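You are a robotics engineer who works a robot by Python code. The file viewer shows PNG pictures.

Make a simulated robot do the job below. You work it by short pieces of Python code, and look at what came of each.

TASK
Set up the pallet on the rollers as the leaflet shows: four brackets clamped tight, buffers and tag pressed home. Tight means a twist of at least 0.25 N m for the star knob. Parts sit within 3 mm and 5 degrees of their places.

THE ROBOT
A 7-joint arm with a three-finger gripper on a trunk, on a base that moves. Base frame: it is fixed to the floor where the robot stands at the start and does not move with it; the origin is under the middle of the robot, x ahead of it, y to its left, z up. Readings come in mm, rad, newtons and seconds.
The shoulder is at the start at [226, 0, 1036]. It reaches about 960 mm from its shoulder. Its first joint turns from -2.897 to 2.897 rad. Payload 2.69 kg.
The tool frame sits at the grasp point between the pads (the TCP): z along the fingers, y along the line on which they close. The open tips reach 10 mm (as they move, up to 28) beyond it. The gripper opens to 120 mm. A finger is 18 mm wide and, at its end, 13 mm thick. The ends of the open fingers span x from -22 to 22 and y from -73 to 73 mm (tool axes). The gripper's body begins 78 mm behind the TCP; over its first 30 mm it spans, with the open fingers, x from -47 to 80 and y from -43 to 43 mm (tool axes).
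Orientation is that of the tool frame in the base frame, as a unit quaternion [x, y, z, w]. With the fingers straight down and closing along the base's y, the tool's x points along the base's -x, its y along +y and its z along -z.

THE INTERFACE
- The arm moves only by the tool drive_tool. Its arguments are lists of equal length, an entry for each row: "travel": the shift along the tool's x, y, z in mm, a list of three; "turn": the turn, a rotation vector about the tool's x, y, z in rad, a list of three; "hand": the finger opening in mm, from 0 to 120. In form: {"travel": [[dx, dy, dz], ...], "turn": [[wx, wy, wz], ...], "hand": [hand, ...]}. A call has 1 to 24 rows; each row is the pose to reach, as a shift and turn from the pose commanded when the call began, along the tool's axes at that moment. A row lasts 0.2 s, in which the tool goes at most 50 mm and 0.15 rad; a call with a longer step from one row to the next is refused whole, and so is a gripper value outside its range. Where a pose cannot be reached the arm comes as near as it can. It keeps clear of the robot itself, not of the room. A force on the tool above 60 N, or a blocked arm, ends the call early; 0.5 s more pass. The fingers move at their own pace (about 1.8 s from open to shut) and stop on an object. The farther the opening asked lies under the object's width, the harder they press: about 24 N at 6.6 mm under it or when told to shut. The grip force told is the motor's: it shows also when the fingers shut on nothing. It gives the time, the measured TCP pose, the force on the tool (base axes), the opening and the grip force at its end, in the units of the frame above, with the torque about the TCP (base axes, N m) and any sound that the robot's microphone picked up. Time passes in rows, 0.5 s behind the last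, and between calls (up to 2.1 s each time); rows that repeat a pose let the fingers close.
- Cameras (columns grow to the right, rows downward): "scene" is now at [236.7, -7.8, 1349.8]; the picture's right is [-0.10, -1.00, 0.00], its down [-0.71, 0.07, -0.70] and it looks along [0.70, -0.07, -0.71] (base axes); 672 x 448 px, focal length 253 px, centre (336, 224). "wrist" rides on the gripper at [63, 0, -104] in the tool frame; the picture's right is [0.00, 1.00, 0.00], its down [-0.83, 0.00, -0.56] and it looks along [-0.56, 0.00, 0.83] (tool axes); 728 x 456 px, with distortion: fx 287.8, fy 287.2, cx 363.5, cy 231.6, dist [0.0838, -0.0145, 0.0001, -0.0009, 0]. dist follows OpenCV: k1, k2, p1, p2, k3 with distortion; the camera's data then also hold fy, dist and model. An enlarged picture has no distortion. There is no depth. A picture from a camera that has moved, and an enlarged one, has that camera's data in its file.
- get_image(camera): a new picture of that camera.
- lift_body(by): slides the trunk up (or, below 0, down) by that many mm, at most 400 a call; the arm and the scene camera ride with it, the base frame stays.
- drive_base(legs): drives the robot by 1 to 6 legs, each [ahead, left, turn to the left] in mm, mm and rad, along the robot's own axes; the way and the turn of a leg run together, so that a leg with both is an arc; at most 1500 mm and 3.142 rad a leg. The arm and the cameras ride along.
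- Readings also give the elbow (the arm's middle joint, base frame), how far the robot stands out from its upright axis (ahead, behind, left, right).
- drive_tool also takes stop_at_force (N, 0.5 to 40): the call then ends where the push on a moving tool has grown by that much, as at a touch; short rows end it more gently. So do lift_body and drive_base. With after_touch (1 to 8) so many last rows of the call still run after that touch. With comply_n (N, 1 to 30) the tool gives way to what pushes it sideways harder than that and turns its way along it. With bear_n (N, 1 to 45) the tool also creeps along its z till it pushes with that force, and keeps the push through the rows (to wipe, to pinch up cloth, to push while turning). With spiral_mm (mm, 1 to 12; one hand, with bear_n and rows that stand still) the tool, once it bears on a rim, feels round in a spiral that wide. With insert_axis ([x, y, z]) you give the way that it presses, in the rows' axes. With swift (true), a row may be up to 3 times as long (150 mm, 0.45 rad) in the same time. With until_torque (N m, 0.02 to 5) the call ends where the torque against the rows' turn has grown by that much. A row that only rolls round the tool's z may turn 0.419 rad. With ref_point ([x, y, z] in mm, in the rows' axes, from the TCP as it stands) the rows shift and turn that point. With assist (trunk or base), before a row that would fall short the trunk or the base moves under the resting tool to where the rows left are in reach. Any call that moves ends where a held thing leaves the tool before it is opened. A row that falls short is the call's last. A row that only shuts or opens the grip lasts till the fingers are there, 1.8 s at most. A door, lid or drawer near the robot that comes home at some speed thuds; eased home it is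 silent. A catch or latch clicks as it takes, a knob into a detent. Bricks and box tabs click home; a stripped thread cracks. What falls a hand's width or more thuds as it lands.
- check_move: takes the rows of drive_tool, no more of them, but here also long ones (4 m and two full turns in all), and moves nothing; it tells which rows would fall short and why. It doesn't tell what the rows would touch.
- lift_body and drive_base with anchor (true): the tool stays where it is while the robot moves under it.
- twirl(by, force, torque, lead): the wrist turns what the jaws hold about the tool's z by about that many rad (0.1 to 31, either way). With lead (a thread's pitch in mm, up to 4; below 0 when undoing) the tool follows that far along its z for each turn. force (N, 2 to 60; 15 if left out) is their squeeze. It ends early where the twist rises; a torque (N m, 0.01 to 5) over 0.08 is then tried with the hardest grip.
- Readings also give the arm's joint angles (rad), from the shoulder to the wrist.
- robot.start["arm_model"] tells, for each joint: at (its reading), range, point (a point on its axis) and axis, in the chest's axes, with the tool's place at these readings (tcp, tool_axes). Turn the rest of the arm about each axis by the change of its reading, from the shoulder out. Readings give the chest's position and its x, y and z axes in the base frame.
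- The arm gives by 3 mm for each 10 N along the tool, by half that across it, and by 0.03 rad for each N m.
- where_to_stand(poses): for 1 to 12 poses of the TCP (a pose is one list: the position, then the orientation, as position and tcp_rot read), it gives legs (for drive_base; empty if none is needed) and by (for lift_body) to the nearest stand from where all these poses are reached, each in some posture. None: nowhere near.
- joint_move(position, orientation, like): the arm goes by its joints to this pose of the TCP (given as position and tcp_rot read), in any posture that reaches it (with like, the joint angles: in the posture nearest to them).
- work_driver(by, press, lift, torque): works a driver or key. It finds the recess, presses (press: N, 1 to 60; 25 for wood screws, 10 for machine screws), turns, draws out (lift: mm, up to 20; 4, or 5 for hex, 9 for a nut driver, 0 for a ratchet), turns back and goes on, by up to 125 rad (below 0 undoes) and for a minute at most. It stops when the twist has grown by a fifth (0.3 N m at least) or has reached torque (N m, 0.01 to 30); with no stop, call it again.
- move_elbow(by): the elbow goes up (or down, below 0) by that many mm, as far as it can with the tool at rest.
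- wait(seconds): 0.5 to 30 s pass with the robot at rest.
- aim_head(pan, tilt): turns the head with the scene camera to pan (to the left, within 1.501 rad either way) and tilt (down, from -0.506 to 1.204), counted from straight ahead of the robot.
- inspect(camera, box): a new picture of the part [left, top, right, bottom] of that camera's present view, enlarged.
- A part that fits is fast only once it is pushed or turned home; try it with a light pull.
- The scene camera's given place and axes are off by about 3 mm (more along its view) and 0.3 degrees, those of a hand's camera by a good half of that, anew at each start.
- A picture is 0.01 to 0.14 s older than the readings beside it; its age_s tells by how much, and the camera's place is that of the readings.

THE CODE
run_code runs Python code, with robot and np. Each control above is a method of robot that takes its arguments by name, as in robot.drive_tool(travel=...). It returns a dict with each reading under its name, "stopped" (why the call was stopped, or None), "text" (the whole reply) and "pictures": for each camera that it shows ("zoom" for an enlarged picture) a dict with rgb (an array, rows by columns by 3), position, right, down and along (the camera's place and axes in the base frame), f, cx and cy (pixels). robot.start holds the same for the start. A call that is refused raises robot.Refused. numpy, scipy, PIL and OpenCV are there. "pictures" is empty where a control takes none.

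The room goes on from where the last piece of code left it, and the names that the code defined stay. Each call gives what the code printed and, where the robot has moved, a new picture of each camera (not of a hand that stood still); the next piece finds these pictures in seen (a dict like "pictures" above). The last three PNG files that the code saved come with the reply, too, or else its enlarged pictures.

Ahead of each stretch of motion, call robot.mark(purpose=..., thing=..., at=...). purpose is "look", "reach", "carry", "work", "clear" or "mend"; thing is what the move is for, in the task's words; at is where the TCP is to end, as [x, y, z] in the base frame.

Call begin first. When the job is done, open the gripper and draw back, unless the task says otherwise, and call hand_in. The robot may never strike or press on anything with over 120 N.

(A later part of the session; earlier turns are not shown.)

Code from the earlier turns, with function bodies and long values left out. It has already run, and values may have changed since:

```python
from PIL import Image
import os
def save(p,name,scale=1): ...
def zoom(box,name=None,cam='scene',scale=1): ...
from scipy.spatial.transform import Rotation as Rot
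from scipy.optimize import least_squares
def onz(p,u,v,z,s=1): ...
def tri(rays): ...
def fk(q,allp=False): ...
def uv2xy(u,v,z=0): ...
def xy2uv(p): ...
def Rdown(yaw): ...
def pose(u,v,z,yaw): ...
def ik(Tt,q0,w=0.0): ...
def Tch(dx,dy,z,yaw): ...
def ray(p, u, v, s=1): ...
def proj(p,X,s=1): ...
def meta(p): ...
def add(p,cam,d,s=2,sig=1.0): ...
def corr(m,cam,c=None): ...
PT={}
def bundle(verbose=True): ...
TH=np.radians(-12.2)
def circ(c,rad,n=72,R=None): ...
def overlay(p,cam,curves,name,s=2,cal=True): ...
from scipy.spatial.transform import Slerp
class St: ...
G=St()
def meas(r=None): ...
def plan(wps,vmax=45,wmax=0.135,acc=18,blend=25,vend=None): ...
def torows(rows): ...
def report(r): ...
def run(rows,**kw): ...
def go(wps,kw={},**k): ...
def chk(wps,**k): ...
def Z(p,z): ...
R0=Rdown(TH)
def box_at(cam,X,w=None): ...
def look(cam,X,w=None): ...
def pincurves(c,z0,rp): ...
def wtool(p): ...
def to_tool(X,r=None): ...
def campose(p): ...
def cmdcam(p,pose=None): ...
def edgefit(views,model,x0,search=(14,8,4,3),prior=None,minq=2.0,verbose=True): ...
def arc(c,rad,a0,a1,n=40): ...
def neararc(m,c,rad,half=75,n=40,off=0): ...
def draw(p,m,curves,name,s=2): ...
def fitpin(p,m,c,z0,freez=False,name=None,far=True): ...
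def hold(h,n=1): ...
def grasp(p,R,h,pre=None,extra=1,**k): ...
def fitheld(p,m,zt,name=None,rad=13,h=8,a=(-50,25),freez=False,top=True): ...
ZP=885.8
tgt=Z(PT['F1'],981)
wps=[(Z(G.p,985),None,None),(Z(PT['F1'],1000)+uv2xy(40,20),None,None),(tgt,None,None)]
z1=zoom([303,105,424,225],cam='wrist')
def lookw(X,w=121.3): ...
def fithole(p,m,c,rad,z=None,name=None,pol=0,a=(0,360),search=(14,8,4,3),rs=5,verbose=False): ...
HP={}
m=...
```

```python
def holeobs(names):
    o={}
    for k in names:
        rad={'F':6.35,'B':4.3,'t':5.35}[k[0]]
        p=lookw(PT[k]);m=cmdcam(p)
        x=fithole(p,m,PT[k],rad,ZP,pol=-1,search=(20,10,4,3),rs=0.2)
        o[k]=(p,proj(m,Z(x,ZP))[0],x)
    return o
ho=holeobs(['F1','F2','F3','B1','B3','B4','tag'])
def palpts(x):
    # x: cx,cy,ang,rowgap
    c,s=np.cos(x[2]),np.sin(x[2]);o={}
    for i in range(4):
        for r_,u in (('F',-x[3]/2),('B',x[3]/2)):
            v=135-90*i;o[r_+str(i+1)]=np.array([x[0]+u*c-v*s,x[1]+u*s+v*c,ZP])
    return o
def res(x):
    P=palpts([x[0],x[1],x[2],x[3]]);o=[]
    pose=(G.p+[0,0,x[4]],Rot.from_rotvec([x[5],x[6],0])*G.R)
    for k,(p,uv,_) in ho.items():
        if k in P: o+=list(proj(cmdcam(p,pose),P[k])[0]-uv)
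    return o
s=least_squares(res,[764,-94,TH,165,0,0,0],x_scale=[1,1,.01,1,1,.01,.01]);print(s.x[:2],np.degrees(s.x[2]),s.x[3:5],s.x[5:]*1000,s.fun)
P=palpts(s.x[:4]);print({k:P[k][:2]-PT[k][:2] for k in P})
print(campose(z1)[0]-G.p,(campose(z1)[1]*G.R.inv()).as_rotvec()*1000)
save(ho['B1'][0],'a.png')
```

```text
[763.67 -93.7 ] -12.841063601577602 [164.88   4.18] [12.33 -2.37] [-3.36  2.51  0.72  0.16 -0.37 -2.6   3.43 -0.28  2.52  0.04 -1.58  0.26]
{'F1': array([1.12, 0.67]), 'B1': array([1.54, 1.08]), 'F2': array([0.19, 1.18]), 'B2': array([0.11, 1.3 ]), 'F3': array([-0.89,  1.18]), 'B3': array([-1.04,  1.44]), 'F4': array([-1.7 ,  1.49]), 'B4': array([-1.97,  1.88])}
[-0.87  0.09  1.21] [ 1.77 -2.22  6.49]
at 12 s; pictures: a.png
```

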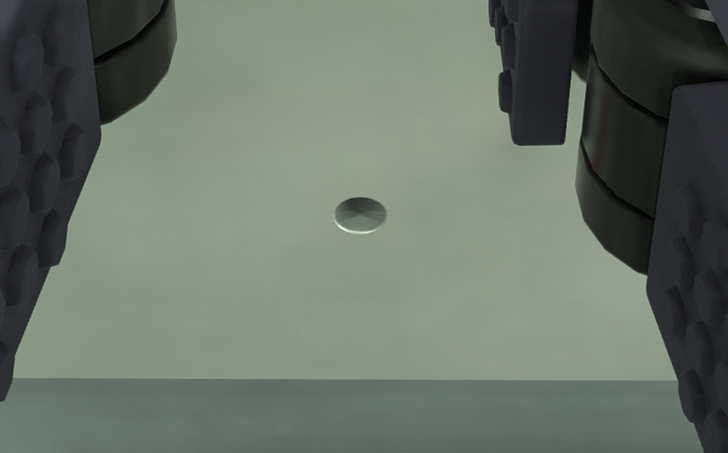

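```python
for b in [[305,110,426,186],[305,110,426,186],[260,125,381,201],[350,85,471,161],[303,105,424,225],[200,60,530,267]]:
    p=zoom(b,cam='wrist');m=cmdcam(p)
    print(p['f'],p['cx'],p['cy'],fithole(p,m,PT['F1'],6.35,ZP,pol=-1,search=(20,10,4,3),rs=0.2))
p=seen['wrist'];m=cmdcam(p)
for k in ['F1','F2','F3','B1','B3']:
    print(k,fithole(p,m,PT[k],6.35 if k[0]=='F' else 4.3,ZP,pol=-1,search=(3,2,2),rs=0.2),ho[k][2])
ims=[]
for k in ['F1','F2','F3','B1','B3','B4']:
    p,uv,x=ho[k];draw(p,cmdcam(p),[arc(Z(x,ZP),x[2],0,6.28,24)],'t.png',3)
    u,v=uv*3;ims.append(np.array(Image.open('t.png').crop((int(u-220),int(v-220),int(u+220),int(v+220)))))
Image.fromarray(np.vstack([np.hstack(ims[:3]),np.hstack(ims[3:])])).save('a.png');os.remove('t.png')
```

```text
1741.5 351.8 727.7 [711.55  55.76   6.32]
1741.5 351.8 727.7 [711.55  55.76   6.32]
1732.4 619.2 635.9 [711.56  55.74   6.32]
1755.1 81.6 878.1 [711.54  55.75   6.32]
1102.5 363.7 478.5 [711.51  55.81   6.29]
643.1 360.2 374.1 [711.41  55.85   6.22]
F1 [711.41  55.92   6.12] [711.55  55.75   6.32]
F2 [692.3  -31.16   6.17] [692.37 -31.28   6.4 ]
F3 [ 673.07 -118.72    6.24] [ 673.1  -118.84    6.46]
B1 [869.29  19.15   3.55] [869.26  18.8    4.29]
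B3 [ 832.06 -155.24    3.76] [ 832.03 -155.46    4.31]
at 12 s; pictures: a.png
```

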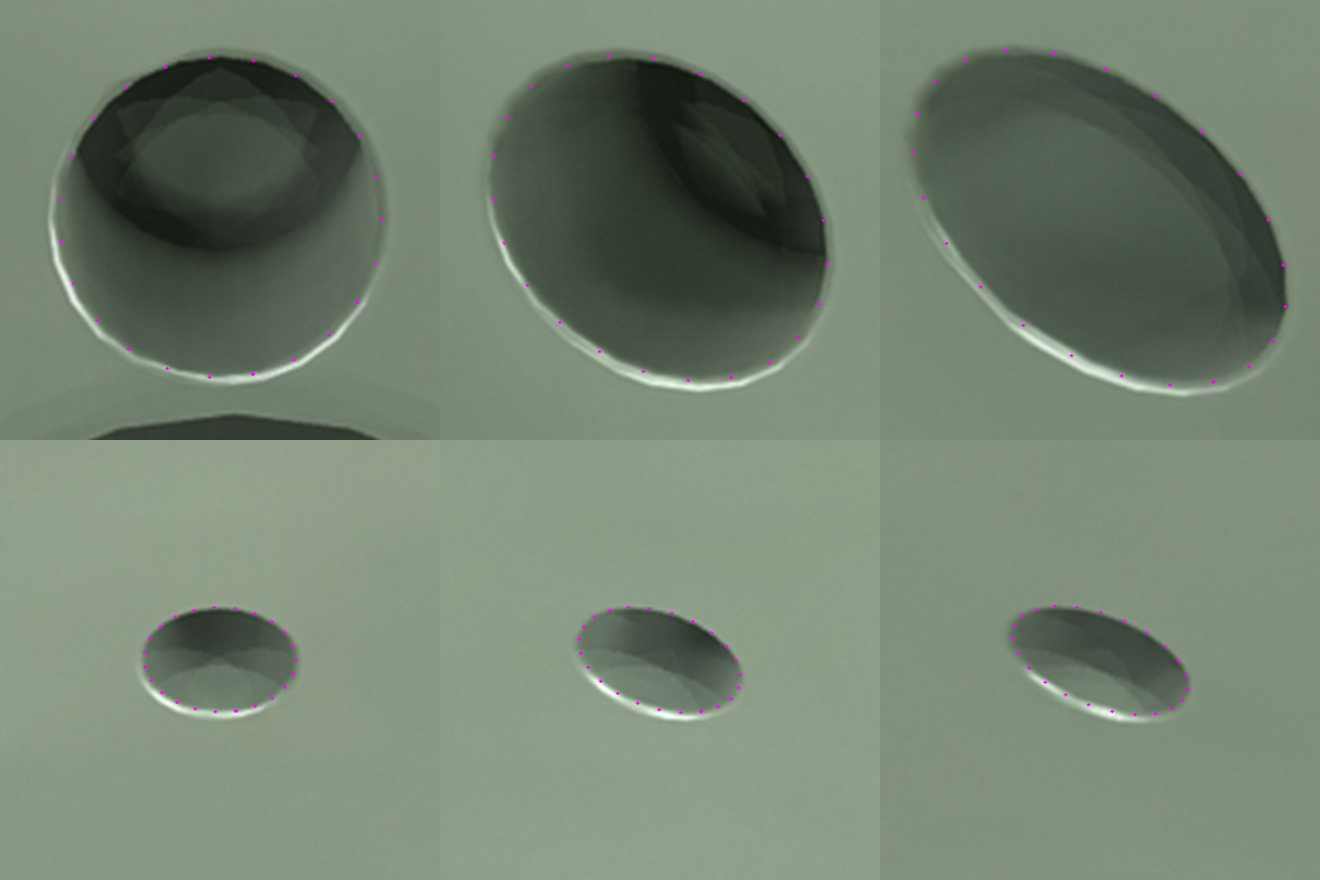

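```python
def holecurve(m,c,rin,ch=0.4,n=72):
    a=np.linspace(0,2*np.pi,n);e=np.c_[np.cos(a),np.sin(a),0*a];c=np.array(c)
    d=m['position']-c;t=(e[:,:2]@d[:2])/d[2]
    top=(t>1)[:,None]
    return np.where(top,c+e*(rin+ch),c+e*rin-[0,0,ch])
def fithole2(p,m,c,rad,name=None,search=(20,10,4,3),rs=0.1,ch=0.4):
    def model(x,iv): return [(holecurve(m,[x[0],x[1],c[2]],x[2],ch),-1)]
    x=edgefit([(p['rgb'],m)],model,[c[0],c[1],rad],prior=[50,50,rs],search=search,minq=1.0,verbose=False)
    if name: draw(p,m,model(x,0),name)
    return x
def holeobs(names):
    o={}
    for k in names:
        rad={'F':6.3,'B':4.2,'t':5.3}[k[0]]
        p=lookw(PT[k]);m=cmdcam(p)
        x=fithole2(p,m,Z(PT[k],ZP),rad)
        o[k]=(p,proj(m,Z(x,ZP))[0],x)
    return o
ho=holeobs(['F1','F2','F3','B1','B3','B4','tag'])
print({k:v[2] for k,v in ho.items()})
for sig in [1,0.003]:
    def res(x):
        P=palpts([x[0],x[1],x[2],x[3]]);o=[]
        pose=(G.p+[0,0,x[4]],Rot.from_rotvec([x[5],x[6],0])*G.R)
        for k,(p,uv,_) in ho.items():
            if k in P: o+=list(proj(cmdcam(p,pose),P[k])[0]-uv)
        return o+[x[5]/sig,x[6]/sig]
    s=least_squares(res,[764,-94,TH,165,0,0,0],x_scale=[1,1,.01,1,1,.01,.01]);print(s.x[:2],np.degrees(s.x[2]),s.x[3:5],s.x[5:]*1000,s.fun)
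    P=palpts(s.x[:4]);print(P['F1'],G.p+(Rot.from_rotvec([s.x[5],s.x[6],0])*G.R).apply([0.12,0.55,48]))
print(fitheld(z1,cmdcam(z1),38,rad=12.93,freez=True,a=(-60,27)))
save(ho['F1'][0],'a.png')
```

```text
{'F1': array([711.67,  55.72,   6.33]), 'F2': array([692.46, -31.48,   6.41]), 'F3': array([ 673.15, -119.2 ,    6.47]), 'B1': array([869.7,  18.7,   4.3]), 'B3': array([ 832.36, -155.87,    4.32]), 'B4': array([ 813.48, -243.94,    4.36]), 'tag': array([741.82, 101.68,   5.41])}
[763.68 -93.74] -12.841659926164494 [164.87   3.75] [12.06 -2.5 ] [-3.36  2.58  0.67  0.11 -0.34 -2.63  3.47 -0.3   2.55  0.02 -1.6   0.31  0.01 -0.  ]
[713.31  56.21 885.8 ] [712.29  56.71 933.01]
[763.43 -93.81] -12.803772846707744 [164.65   3.45] [10.54 -1.1 ] [-3.4   2.54  0.11  0.12 -0.19 -2.55  4.06  0.51  2.32 -0.16 -1.35 -0.37  3.51 -0.37]
[713.07  56.07 885.8 ] [712.22  56.63 933.01]
fit n 83 med 0.25 x [ 0.3   0.57 37.59]
[ 0.3   0.57 37.59]
at 12 s; pictures: a.png
```

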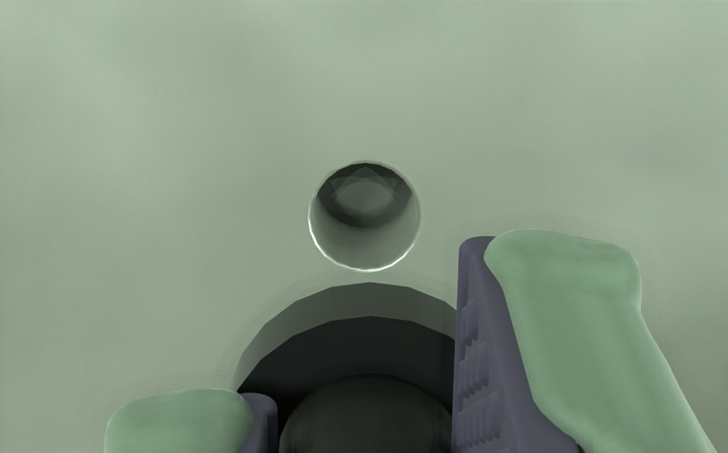

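```python
def palpts(x):
    c,s=np.cos(x[2]),np.sin(x[2]);o={}
    for i in range(4):
        for r_,u,dv in (('F',-x[3]/2,-x[4]/2),('B',x[3]/2,x[4]/2)):
            v=135-90*i+dv;o[r_+str(i+1)]=np.array([x[0]+u*c-v*s,x[1]+u*s+v*c,ZP])
    return o
for sig in [1,0.003]:
    def res(x):
        P=palpts([x[0],x[1],x[2],x[3],x[7]]);o=[]
        pose=(G.p+[0,0,x[4]],Rot.from_rotvec([x[5],x[6],0])*G.R)
        for k,(p,uv,_) in ho.items():
            if k in P: o+=list(proj(cmdcam(p,pose),P[k])[0]-uv)
        return o+[x[5]/sig*.3,x[6]/sig*.3]
    s=least_squares(res,[764,-94,TH,165,0,0,0,0],x_scale=[1,1,.01,1,1,.01,.01,1]);print(s.x[:2],np.degrees(s.x[2]),s.x[3:5],s.x[5:7]*1000,s.x[7],s.fun)
    P=palpts([*s.x[:4],s.x[7]]);print(P['F1'],G.p+(Rot.from_rotvec([s.x[5],s.x[6],0])*G.R).apply([0.12,0.55,48]))
print({k:xy2uv(PT[k]) for k in ['F1','F2','F3','F4','B1','B2','B3','B4','S1','S2','tag','dF','dB','cFL','cBL','cBR']})
save(ho['F1'][0],'a.png')
```

```text
[763.93 -94.44] -12.545049926075238 [164.97   2.25] [ 5.97 -5.92] -1.8372407962543096 [-0.05 -0.08  0.09  0.04 -0.04  0.04 -0.02  0.08  0.06 -0.07 -0.04 -0.01  0.   -0.  ]
[712.94  56.15 885.8 ] [712.45  56.42 933.01]
[763.9  -94.45] -12.539401845140208 [164.94   2.23] [ 5.83 -5.72] -1.8431533922855652 [-0.06 -0.12  0.04  0.04  0.01  0.06  0.03  0.16  0.01 -0.08 -0.04 -0.05  0.58 -0.57]
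[712.91  56.14 885.8 ] [712.44  56.41 933.  ]
{'F1': array([684.35, 204.81]), 'F2': array([684.36, 114.52]), 'F3': array([684.41,  24.75]), 'F4': array([684.26, -65.37]), 'B1': array([848.89, 202.48]), 'B2': array([849.32, 112.57]), 'B3': array([849.47,  22.69]), 'B4': array([849.47, -67.54]), 'S1': array([765.06, 157.58]), 'S2': array([764.44, -22.53]), 'tag': array([704.13, 256.7 ]), 'dF': array([ 663.5 , -120.71]), 'dB': array([ 862.95, -120.95]), 'cFL': array([634.59, 277.33]), 'cBL': array([893.54, 276.98]), 'cBR': array([ 893.53, -142.49])}
at 12 s; pictures: a.png
```

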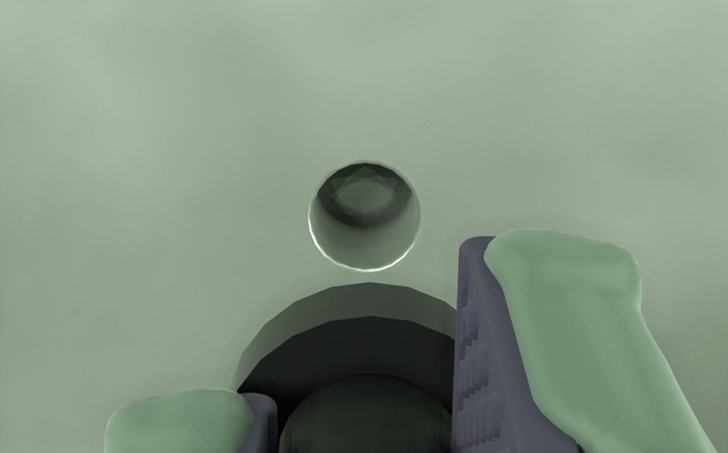

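```python
SKEW=-1.85
def down(p,R=None,force=8,step=5,first=2,h=None,**kw):
    """straight, guarded descent; lateral correction is done in the first rows"""
    R=G.R if R is None else R;p=np.array(p,float);h=G.h if h is None else h
    n=int(np.ceil(abs(p[2]-G.p[2])/step));n=min(max(n,first),24)
    sl=Slerp([0,1],Rot.concatenate([G.R,R]));rows=[]
    for i in range(1,n+1):
        a=min(1,i/first);q=G.p+(p-G.p)*a;q[2]=G.p[2]+(p[2]-G.p[2])*i/n
        rows.append((q,sl(a),h))
    e0=meas()[0]-G.p
    r=run(rows,stop_at_force=force,**kw)
    if r['stopped']:
        G.p[2]=meas()[0][2]-e0[2];print('   stopped at z',G.p[2])
    return r
tgt=Z(G.p+[0.3,-0.27,0],921.7)
r=down(tgt)
z1=zoom([303,105,424,225],'a.png',cam='wrist')
print(fitheld(z1,cmdcam(z1),38,rad=12.95))
```

```text
t 14.3 pos [713.   55.2 923.2] err [ 0.53 -0.1   1.5 ] rerr(mrad) [-0.43 -3.98  0.45] F [1.0, 0.8, 4.6] T [0.02, -0.01, -0.01] w 15.1 gf 16.5 stop None
    joint angles: [-0.452, 1.864, 1.26, 2.414, -1.99, -1.552, -1.791] | joints allow a turn about the tool's z of: [4.887, -1.222]
fit n 83 med 0.25 x [ 0.13  0.55 38.  ]
[ 0.13  0.55 38.  ]
at 14 s; pictures: scene, wrist, a.png
```

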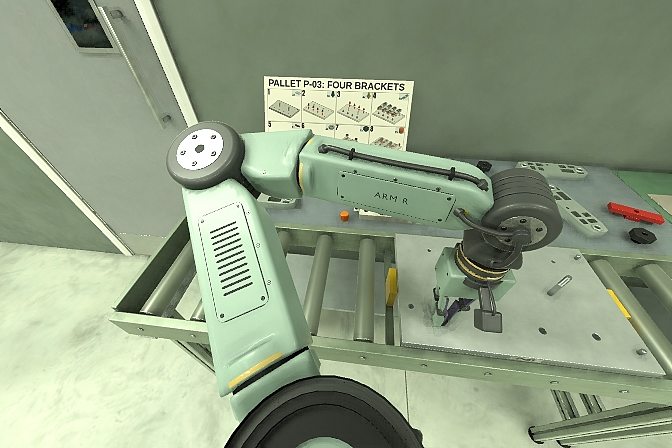

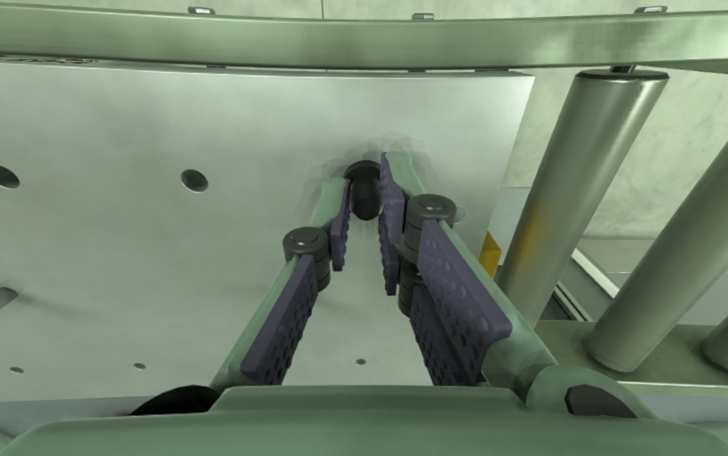

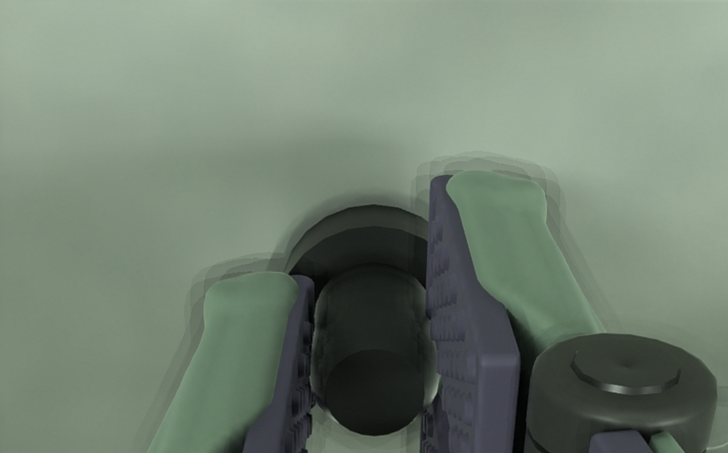

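```python
ROFF=np.array([-0.4,0.6,0])
def release_and_go(hopen,wps,close=None,**k):
    rows=hold(hopen);G.h0=G.h;G.h=hopen
    rows+=plan(wps,**k)
    if close is not None: rows+=[(rows[-1][0],rows[-1][1],close)]*2
    return run(rows)
def next_pin(k,name,hopen=28,close=8,dy=0.6):
    tgt=Z(PT[k]+ROFF,919.5)-R0.apply([0,dy,0])
    robot.mark(purpose='reach',thing=name,at=list(tgt))
    return release_and_go(hopen,[(Z(G.p,990),None,None),(Z(tgt,990),R0,None),(tgt,None,None)],close,blend=35,acc=15,vend=5)
def pnp(names,verbose=True):
    """wrist-camera pose relative to the pallet: returns hole places in the commanded frame, dz, tilt"""
    ho=holeobs(names)
    def res(x):
        P=palpts([x[0],x[1],x[2],165,SKEW]);o=[]
        pose=(G.p+[0,0,x[3]],Rot.from_rotvec([x[4],x[5],0])*G.R)
        for k,(p,uv,_) in ho.items():
            o+=list((proj(cmdcam(p,pose),P[k])[0]-uv)/0.15)
        return o+[(x[4]-.004)/.004,(x[5]+.005)/.004,(x[3]-1.7)/1.5]
    s=least_squares(res,[764,-94,TH,0,0,0],x_scale=[1,1,.01,1,.01,.01],loss='soft_l1');x=s.x
    if verbose: print('pnp',x[:2],np.degrees(x[2]),'dz',x[3],'tilt',x[4:]*1000,'res',s.fun)
    return palpts([*x[:3],165,SKEW]),x[3],Rot.from_rotvec([x[4],x[5],0])
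def carry_pin(hole,name,zc=1015):
    robot.mark(purpose='carry',thing=name,at=list(Z(PT[hole],ZP+38)))
    tgt=Z(PT[hole],981)
    d=Z(G.p,0)-Z(tgt,0);d/=np.linalg.norm(d)
    return go([(Z(G.p,min(zc,1000)),None,None),(Z(tgt,zc)+d*30,None,None),(tgt,None,None)],blend=40,acc=12)
r=next_pin('k2','second black pin')
assert 13.5<r['width']<16.5
r=carry_pin('F2','second black pin')
```

```text
t 19.1 pos [1019.8   97.   920.5] err [ 1.22 -0.35  1.  ] rerr(mrad) [0.   0.   2.44] F [-0.2, 0.0, -1.2] T [-0.03, -0.03, 0.02] w 15.1 gf 23.5 stop None
    mean force: [0.0, 0.67, 0.12] | joint angles: [-0.476, 1.765, 1.457, 1.604, -1.77, -1.676, -0.935] | joints allow a turn about the tool's z of: [3.84, -2.094]
t 22.1 pos [694.2 -33.3 980.6] err [ 1.1  -0.61 -0.4 ] rerr(mrad) [-0.21 -1.99  2.65] F [0.7, 0.2, -1.0] T [-0.02, 0.01, 0.01] w 15.1 gf 23.9 stop None
    joint angles: [-0.141, 1.929, 1.223, 2.162, -2.058, -1.641, -1.887] | joints allow a turn about the tool's z of: [5.061, -1.222]
at 22 s; pictures: scene, wrist
```

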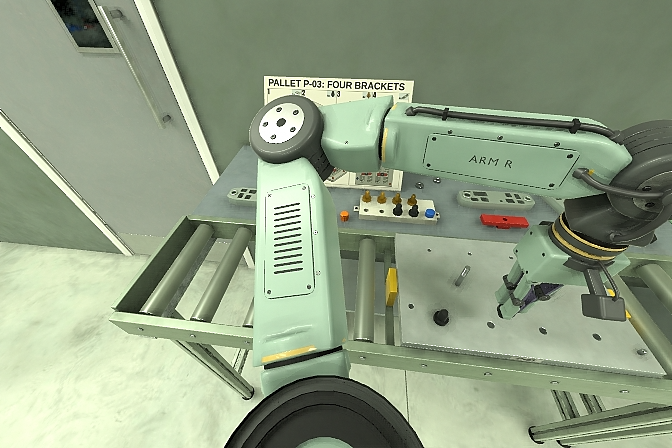

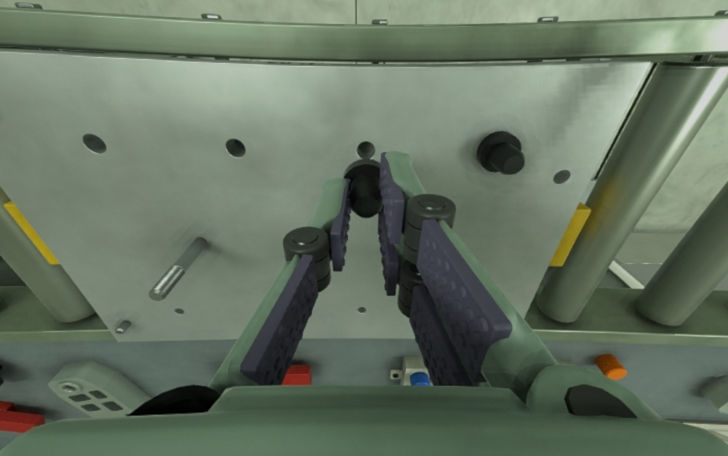

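```python
def aim_pin(hole,names):
    P,dz,Rt=pnp(names)
    z1=zoom([303,125,424,201],cam='wrist')
    hp=fitheld(z1,cmdcam(z1),38.5,'a.png',rad=12.95)
    tip=G.p+(Rt*G.R).apply([hp[0],hp[1],48])
    d=P[hole]-tip;d[2]=0
    print('shift',d,'contact z',ZP+38.5-dz)
    return d,ZP+38.5-dz
d,zc=aim_pin('F2',['F2','F3','F4','B2','B4'])
```

```text
pnp [764.83 -94.56] -12.567862624671868 dz 0.013758880061138469 tilt [ 5.5  -3.47] res [-0.33 -0.98  1.83  1.14 -0.69 -0.39 -0.97  0.55  1.03 -0.03  0.37  0.38 -1.12]
fit n 83 med 0.31 x [ 0.68  0.62 38.5 ]
shift [ 1.56 -0.1   0.  ] contact z 924.2862411199388
at 22 s; pictures: a.png
```

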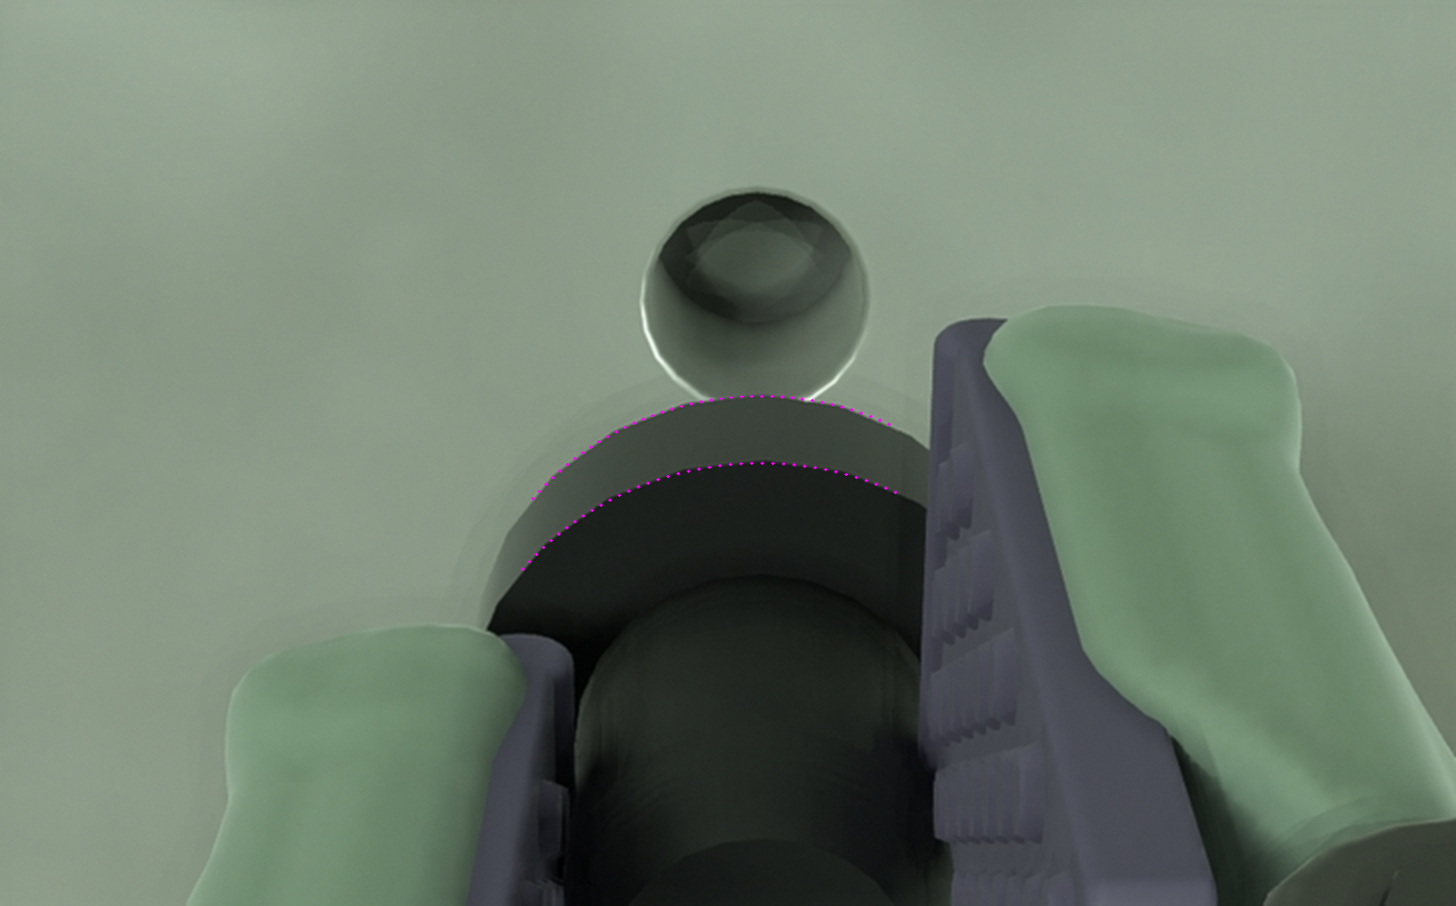

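```python
r=down(Z(G.p+d,zc-0.3))
```

```text
t 24.7 pos [696.2 -33.4 940.3] err [ 1.54 -0.6  16.31] rerr(mrad) [0.   0.   2.44] F [-0.2, -0.1, -0.4] T [0.02, 0.02, 0.01] w 15.1 gf 23.9 stop stopped in row 11: the force on the tool changed by as much as was asked; the commanded pose now lies on the row's line, as far along as the tool got
    joint angles: [-0.14, 1.878, 1.306, 2.211, -1.974, -1.59, -1.902] | joints allow a turn about the tool's z of: [4.887, -1.222] | stopped in row 11: the force on the tool changed by as much as was asked; the commanded pose now lies on the row's line, as far along as the tool got
   stopped at z 940.6999999999999
at 25 s; pictures: scene, wrist
```

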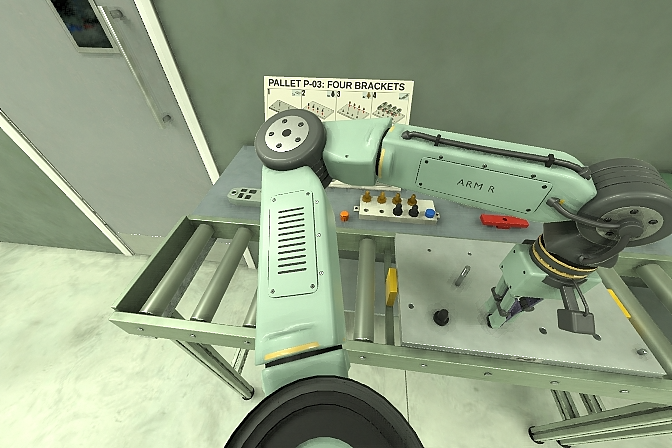

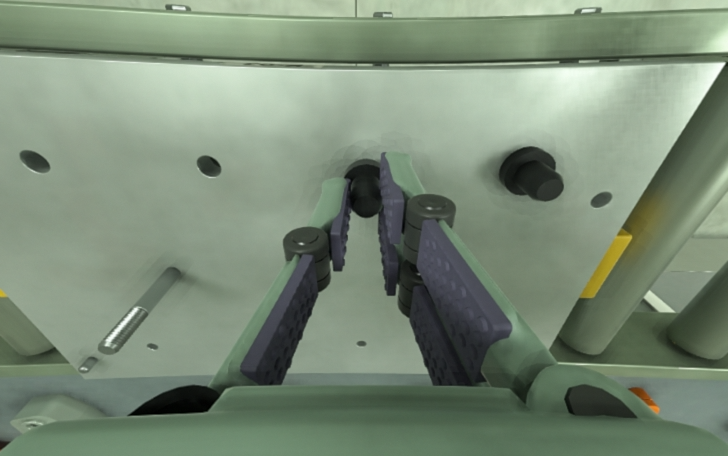

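```python
d,zc=aim_pin('F2',['F3','F4','B2','B4'])
save(look('scene',G.p-[0,0,45]),'b.png',2)
```

```text
pnp [764.4  -94.54] -12.5410771315033 dz 0.559995211947925 tilt [ 4.73 -2.35] res [ 0.4  -0.59 -0.29  0.28 -0.94  0.31  0.67  0.05  0.18  0.66 -0.76]
fit n 83 med 0.49 x [ 0.61  0.66 38.5 ]
shift [-0.47 -0.01  0.  ] contact z 923.740004788052
at 25 s; pictures: a.png, b.png
```

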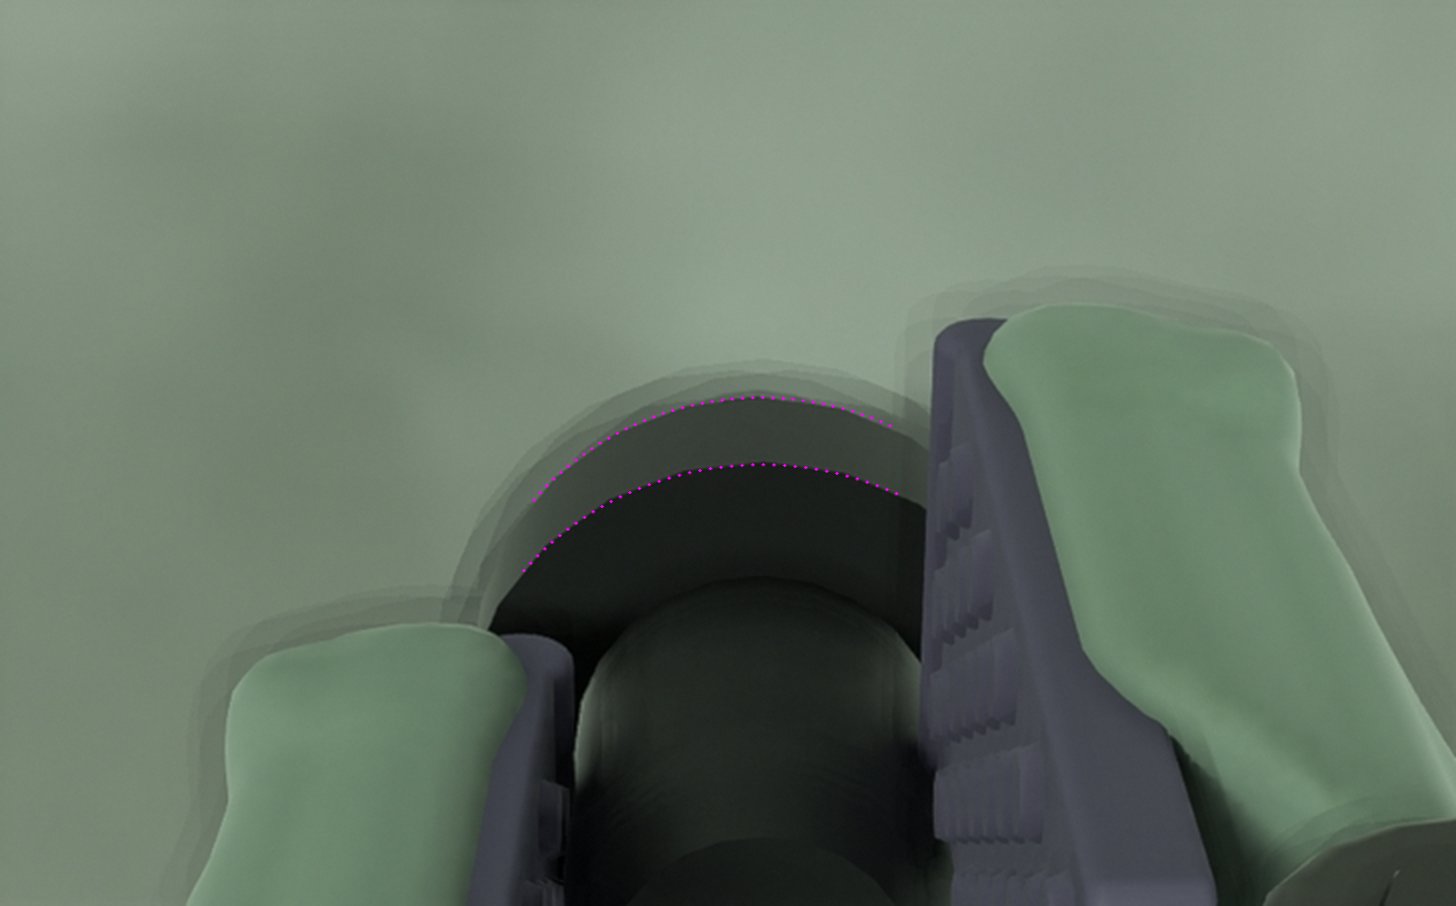

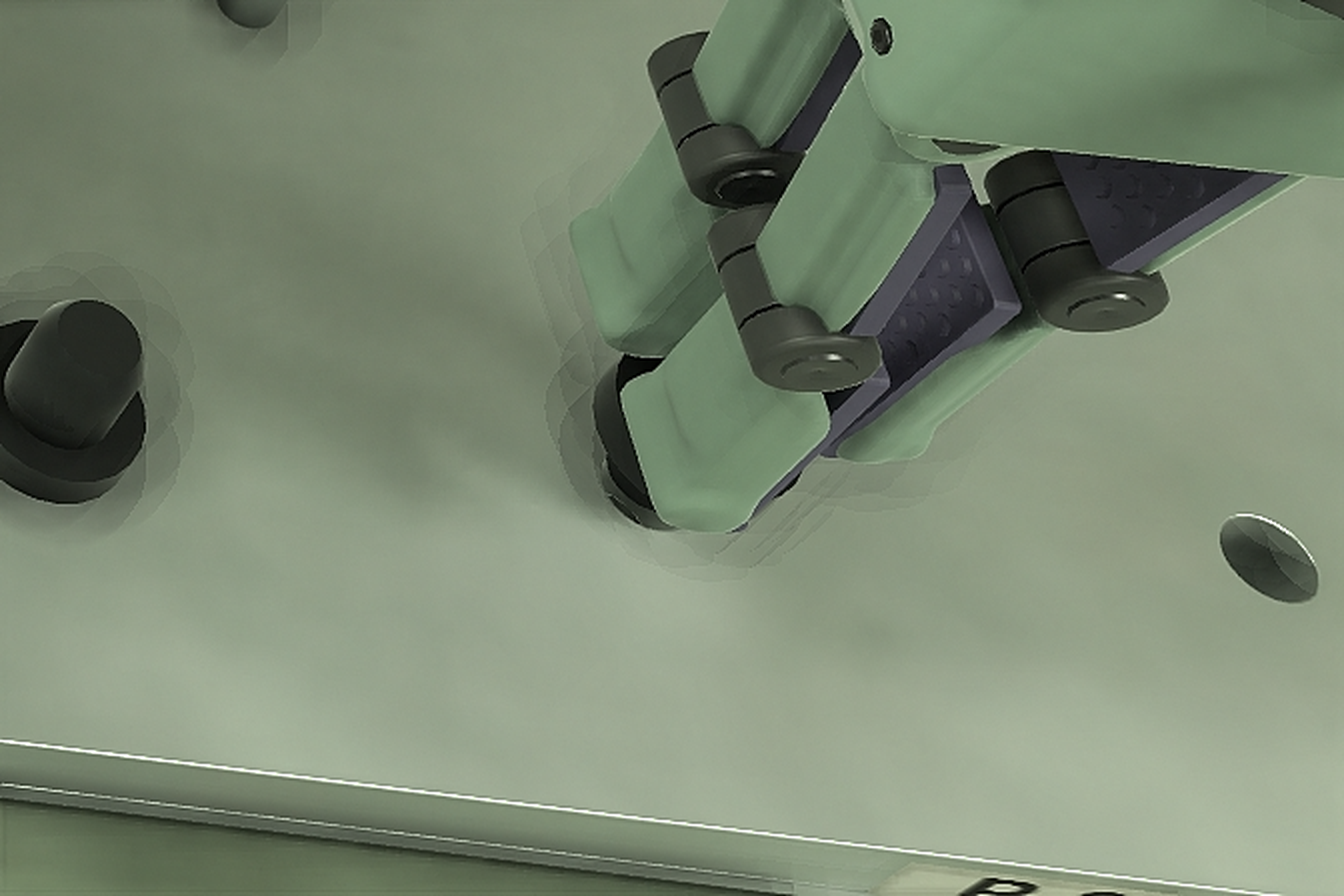

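```python
def tcirc(c,rad,a0=0,a1=360,n=48):
    an=np.radians(np.linspace(a0,a1,n));return G.p+G.R.apply(np.c_[c[0]+rad*np.cos(an),c[1]+rad*np.sin(an),0*an+c[2]])
def fitheld2(p,rp,rt,z0=38.0,name=None,free_rt=False):
    m=cmdcam(p)
    def model(x,iv):
        t=x[4:6]
        c=lambda dz:[x[0]+t[0]*dz,x[1]+t[1]*dz,x[2]+dz]
        return [(tcirc(c(0),12.93,-55,25,40),0),(tcirc(c(-8),12.93,-55,25,40),0),(tcirc(c(-28),x[3],0,360,90),0)]
    x=edgefit([(p['rgb'],m)],model,[0.3,0.55,z0,rt,0,0],prior=[50,50,5,1 if free_rt else 0.001,0.003,0.003],search=(12,6,3,3),minq=0.5)
    if name: draw(p,m,model(x,0),name)
    return x
z1=zoom([303,150,424,226],cam='wrist')
x=fitheld2(z1,8,5.8,name='a.png',free_rt=True)
# rack pins for the top radius
p=lookw(Z(PT['F1'],905));m=cmdcam(p)
def model(x,iv): return [(neararc(m,[x[0],x[1],x[2]],12.93,70),0),(neararc(m,[x[0],x[1],x[2]+8],12.93,70),0),(arc([x[0],x[1],x[2]+x[4]],x[3],0,6.28,72),0)]
x=edgefit([(p['rgb'],m)],model,[712.3,56,ZP,5.8,28],prior=[50,50,2,1,1],minq=0.5,search=(20,10,5,3))
draw(p,m,model(x,0),'b.png')
```

```text
fit n 170 med 0.26 x [ 0.48  0.66 38.87  5.92 -0.    0.  ]
fit n 151 med 0.24 x [712.85  56.11 884.9    5.94  28.95]
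at 25 s; pictures: a.png, b.png
```

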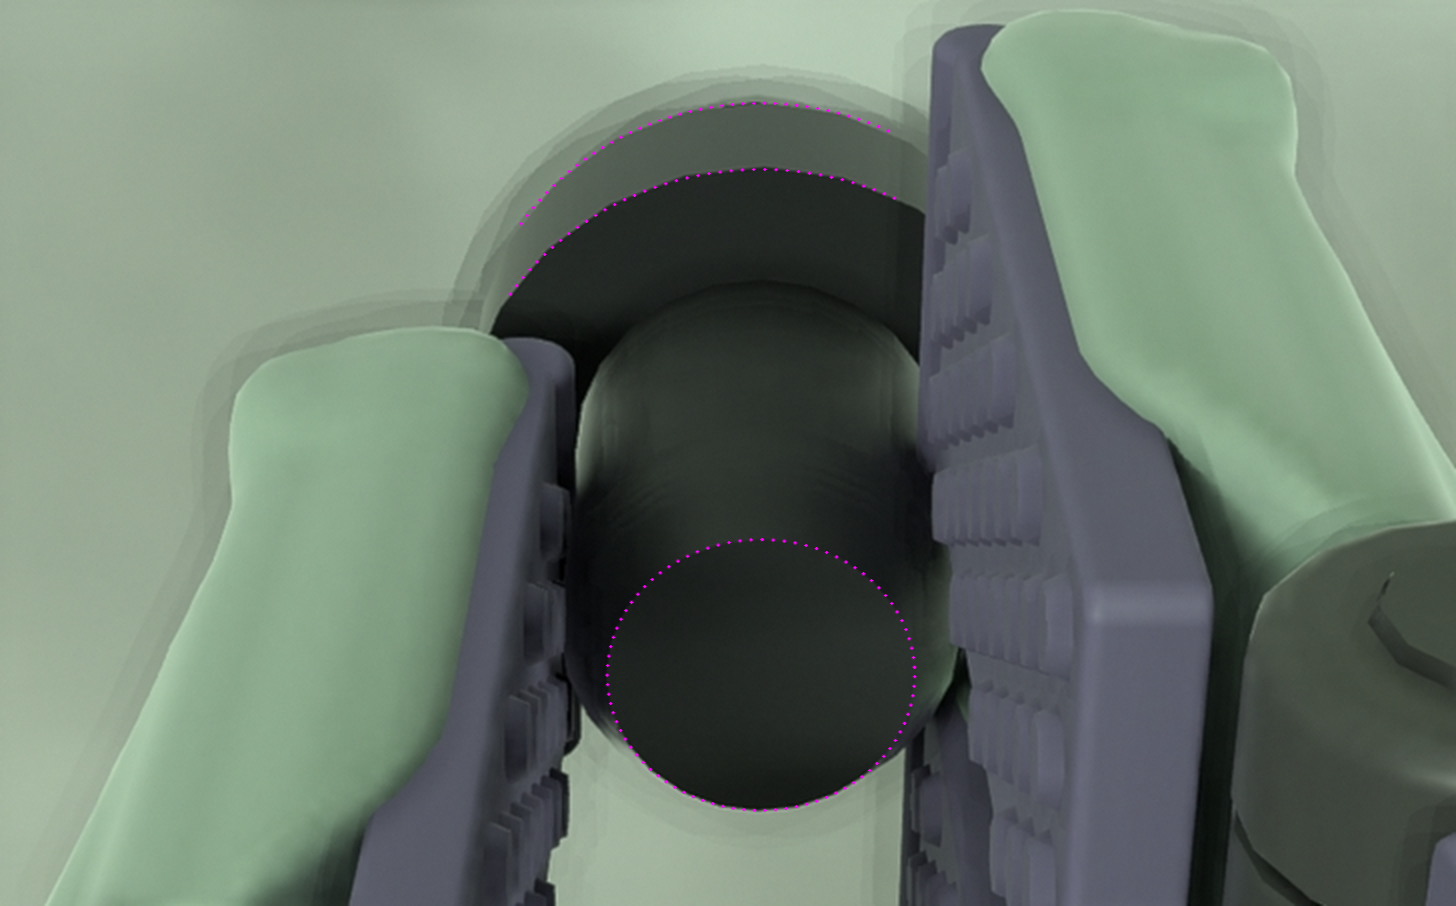

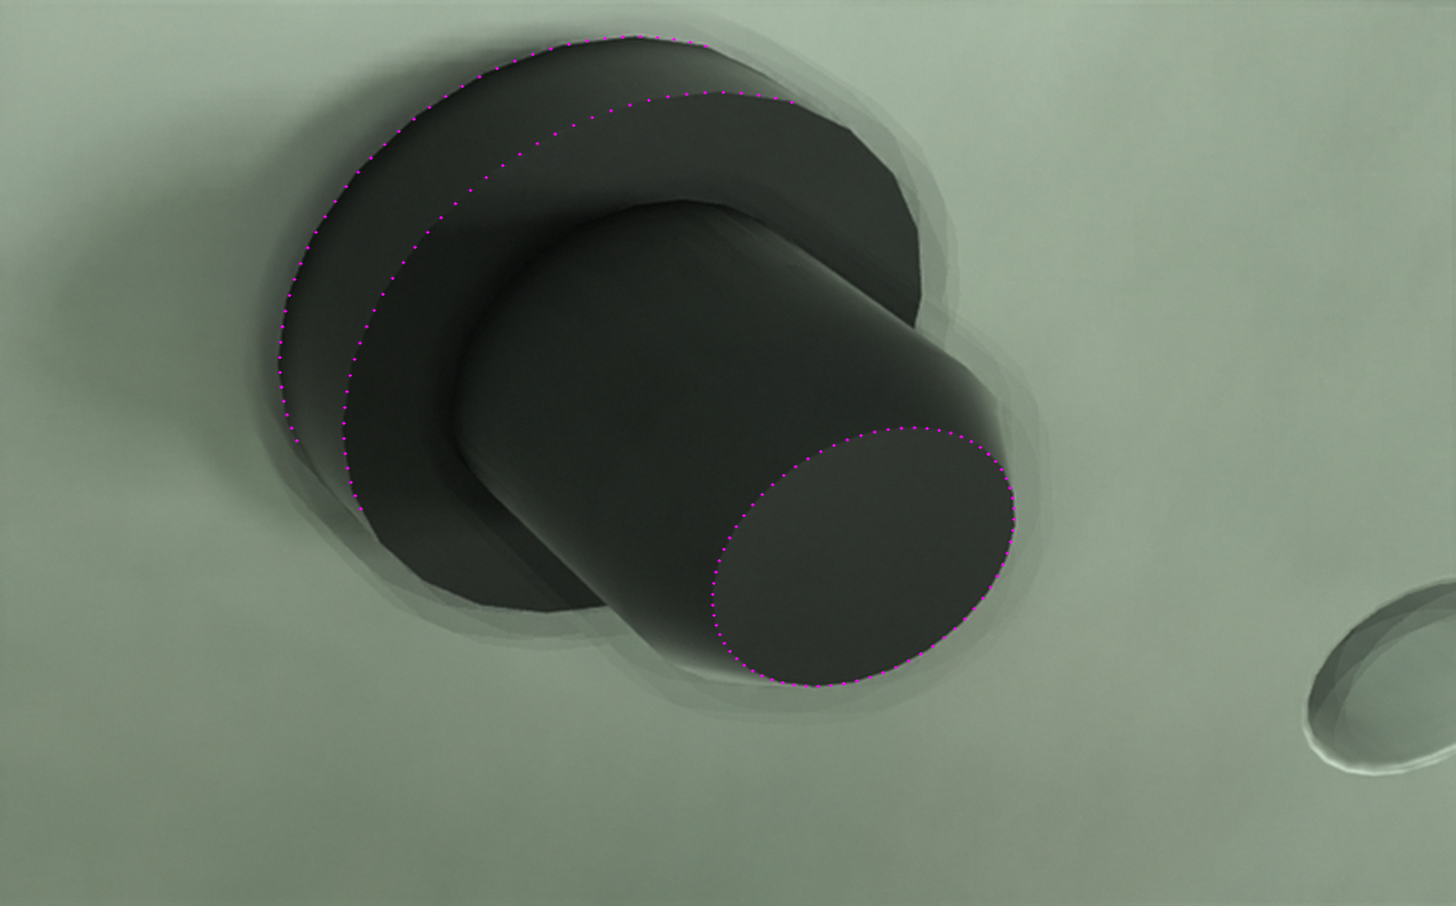

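```python
def fitheld2(p,rp,rt,z0=38.5,name=None,st=0.02,H=29):
    m=cmdcam(p)
    def model(x,iv):
        t=x[3:5]/1000
        c=lambda dz:[x[0]+t[0]*dz,x[1]+t[1]*dz,x[2]+dz]
        return [(tcirc(c(0),12.93,-55,25,40),0),(tcirc(c(-8),12.93,-55,25,40),0),(tcirc(c(-H),rt,0,360,90),0)]
    x=edgefit([(p['rgb'],m)],model,[0.3,0.55,z0,0,0],prior=[50,50,3,st*1000,st*1000],search=(14,7,3,3),minq=0.5)
    if name: draw(p,m,model(x,0),name)
    return x
for st in [0.001,0.02]:
  for rt in [5.92,5.95,5.98]: x=fitheld2(z1,8,rt,name='a.png',st=st)
```

```text
fit n 166 med 0.27 x [ -0.04   0.62  40.2  -12.4   -0.17]
fit n 166 med 0.26 x [-0.21  0.62 40.72 -8.5  -0.28]
fit n 166 med 0.26 x [-0.39  0.62 41.28 -4.3  -0.29]
fit n 166 med 0.26 x [ -0.03   0.61  40.16 -12.99  -0.64]
fit n 167 med 0.26 x [-0.21  0.61 40.71 -8.68 -1.01]
fit n 167 med 0.25 x [-0.38  0.6  41.24 -4.76 -1.23]
at 25 s; pictures: a.png
```

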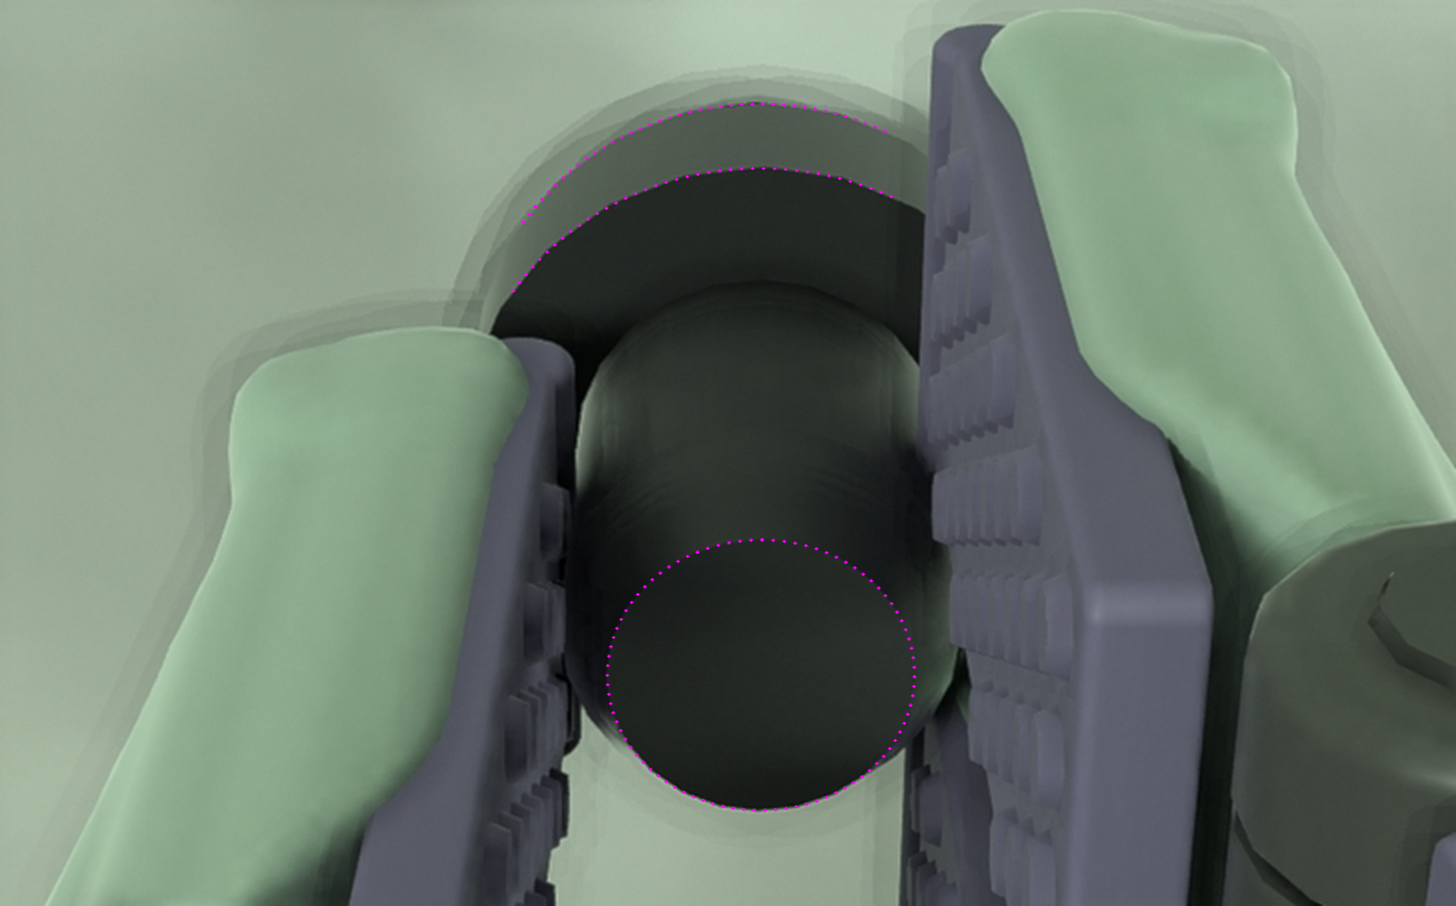

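```python
def aim_pin(hole,names,rt=5.95):
    P,dz,Rt=pnp(names)
    z1=zoom([303,150,424,226],cam='wrist')
    x=fitheld2(z1,8,rt,z0=40,name='a.png')
    tip=G.p+(Rt*G.R).apply([x[0]+x[3]*0.014,x[1]+x[4]*0.014,x[2]+14])
    d=P[hole]-tip;d[2]=0
    print('shift',d,'contact z',ZP+x[2]-dz)
    return d,ZP+x[2]-dz
d,zc=aim_pin('F2',['F3','F4','B2','B4'])
robot.mark(purpose='mend',thing='second black pin',at=list(Z(G.p+d,zc)))
rows=[(G.p+d+[0,0,0.3],G.R,G.h)]+[(Z(G.p+d,z),G.R,G.h) for z in np.linspace(G.p[2]-2,zc-0.8,5)]
r=run(rows,stop_at_force=8)
```

```text
pnp [764.39 -94.55] -12.534437685893055 dz 0.5678314392499576 tilt [ 4.73 -2.27] res [ 0.32 -0.37 -0.26  0.1  -0.87  0.22  0.73  0.15  0.18  0.68 -0.75]
fit n 169 med 0.28 x [-0.22  0.61 40.74 -8.49 -0.72]
shift [-1.42  0.2   0.  ] contact z 925.9713872289091
t 26.3 pos [693.7 -33.2 926.8] err [ 0.46 -0.61  1.63] rerr(mrad) [0.   0.   2.44] F [-0.3, 0.4, -0.5] T [-0.03, 0.02, 0.0] w 15.1 gf 23.6 stop None
    joint angles: [-0.136, 1.864, 1.335, 2.231, -1.944, -1.571, -1.916] | joints allow a turn about the tool's z of: [4.887, -1.222]
at 26 s; pictures: scene, wrist, a.png
```

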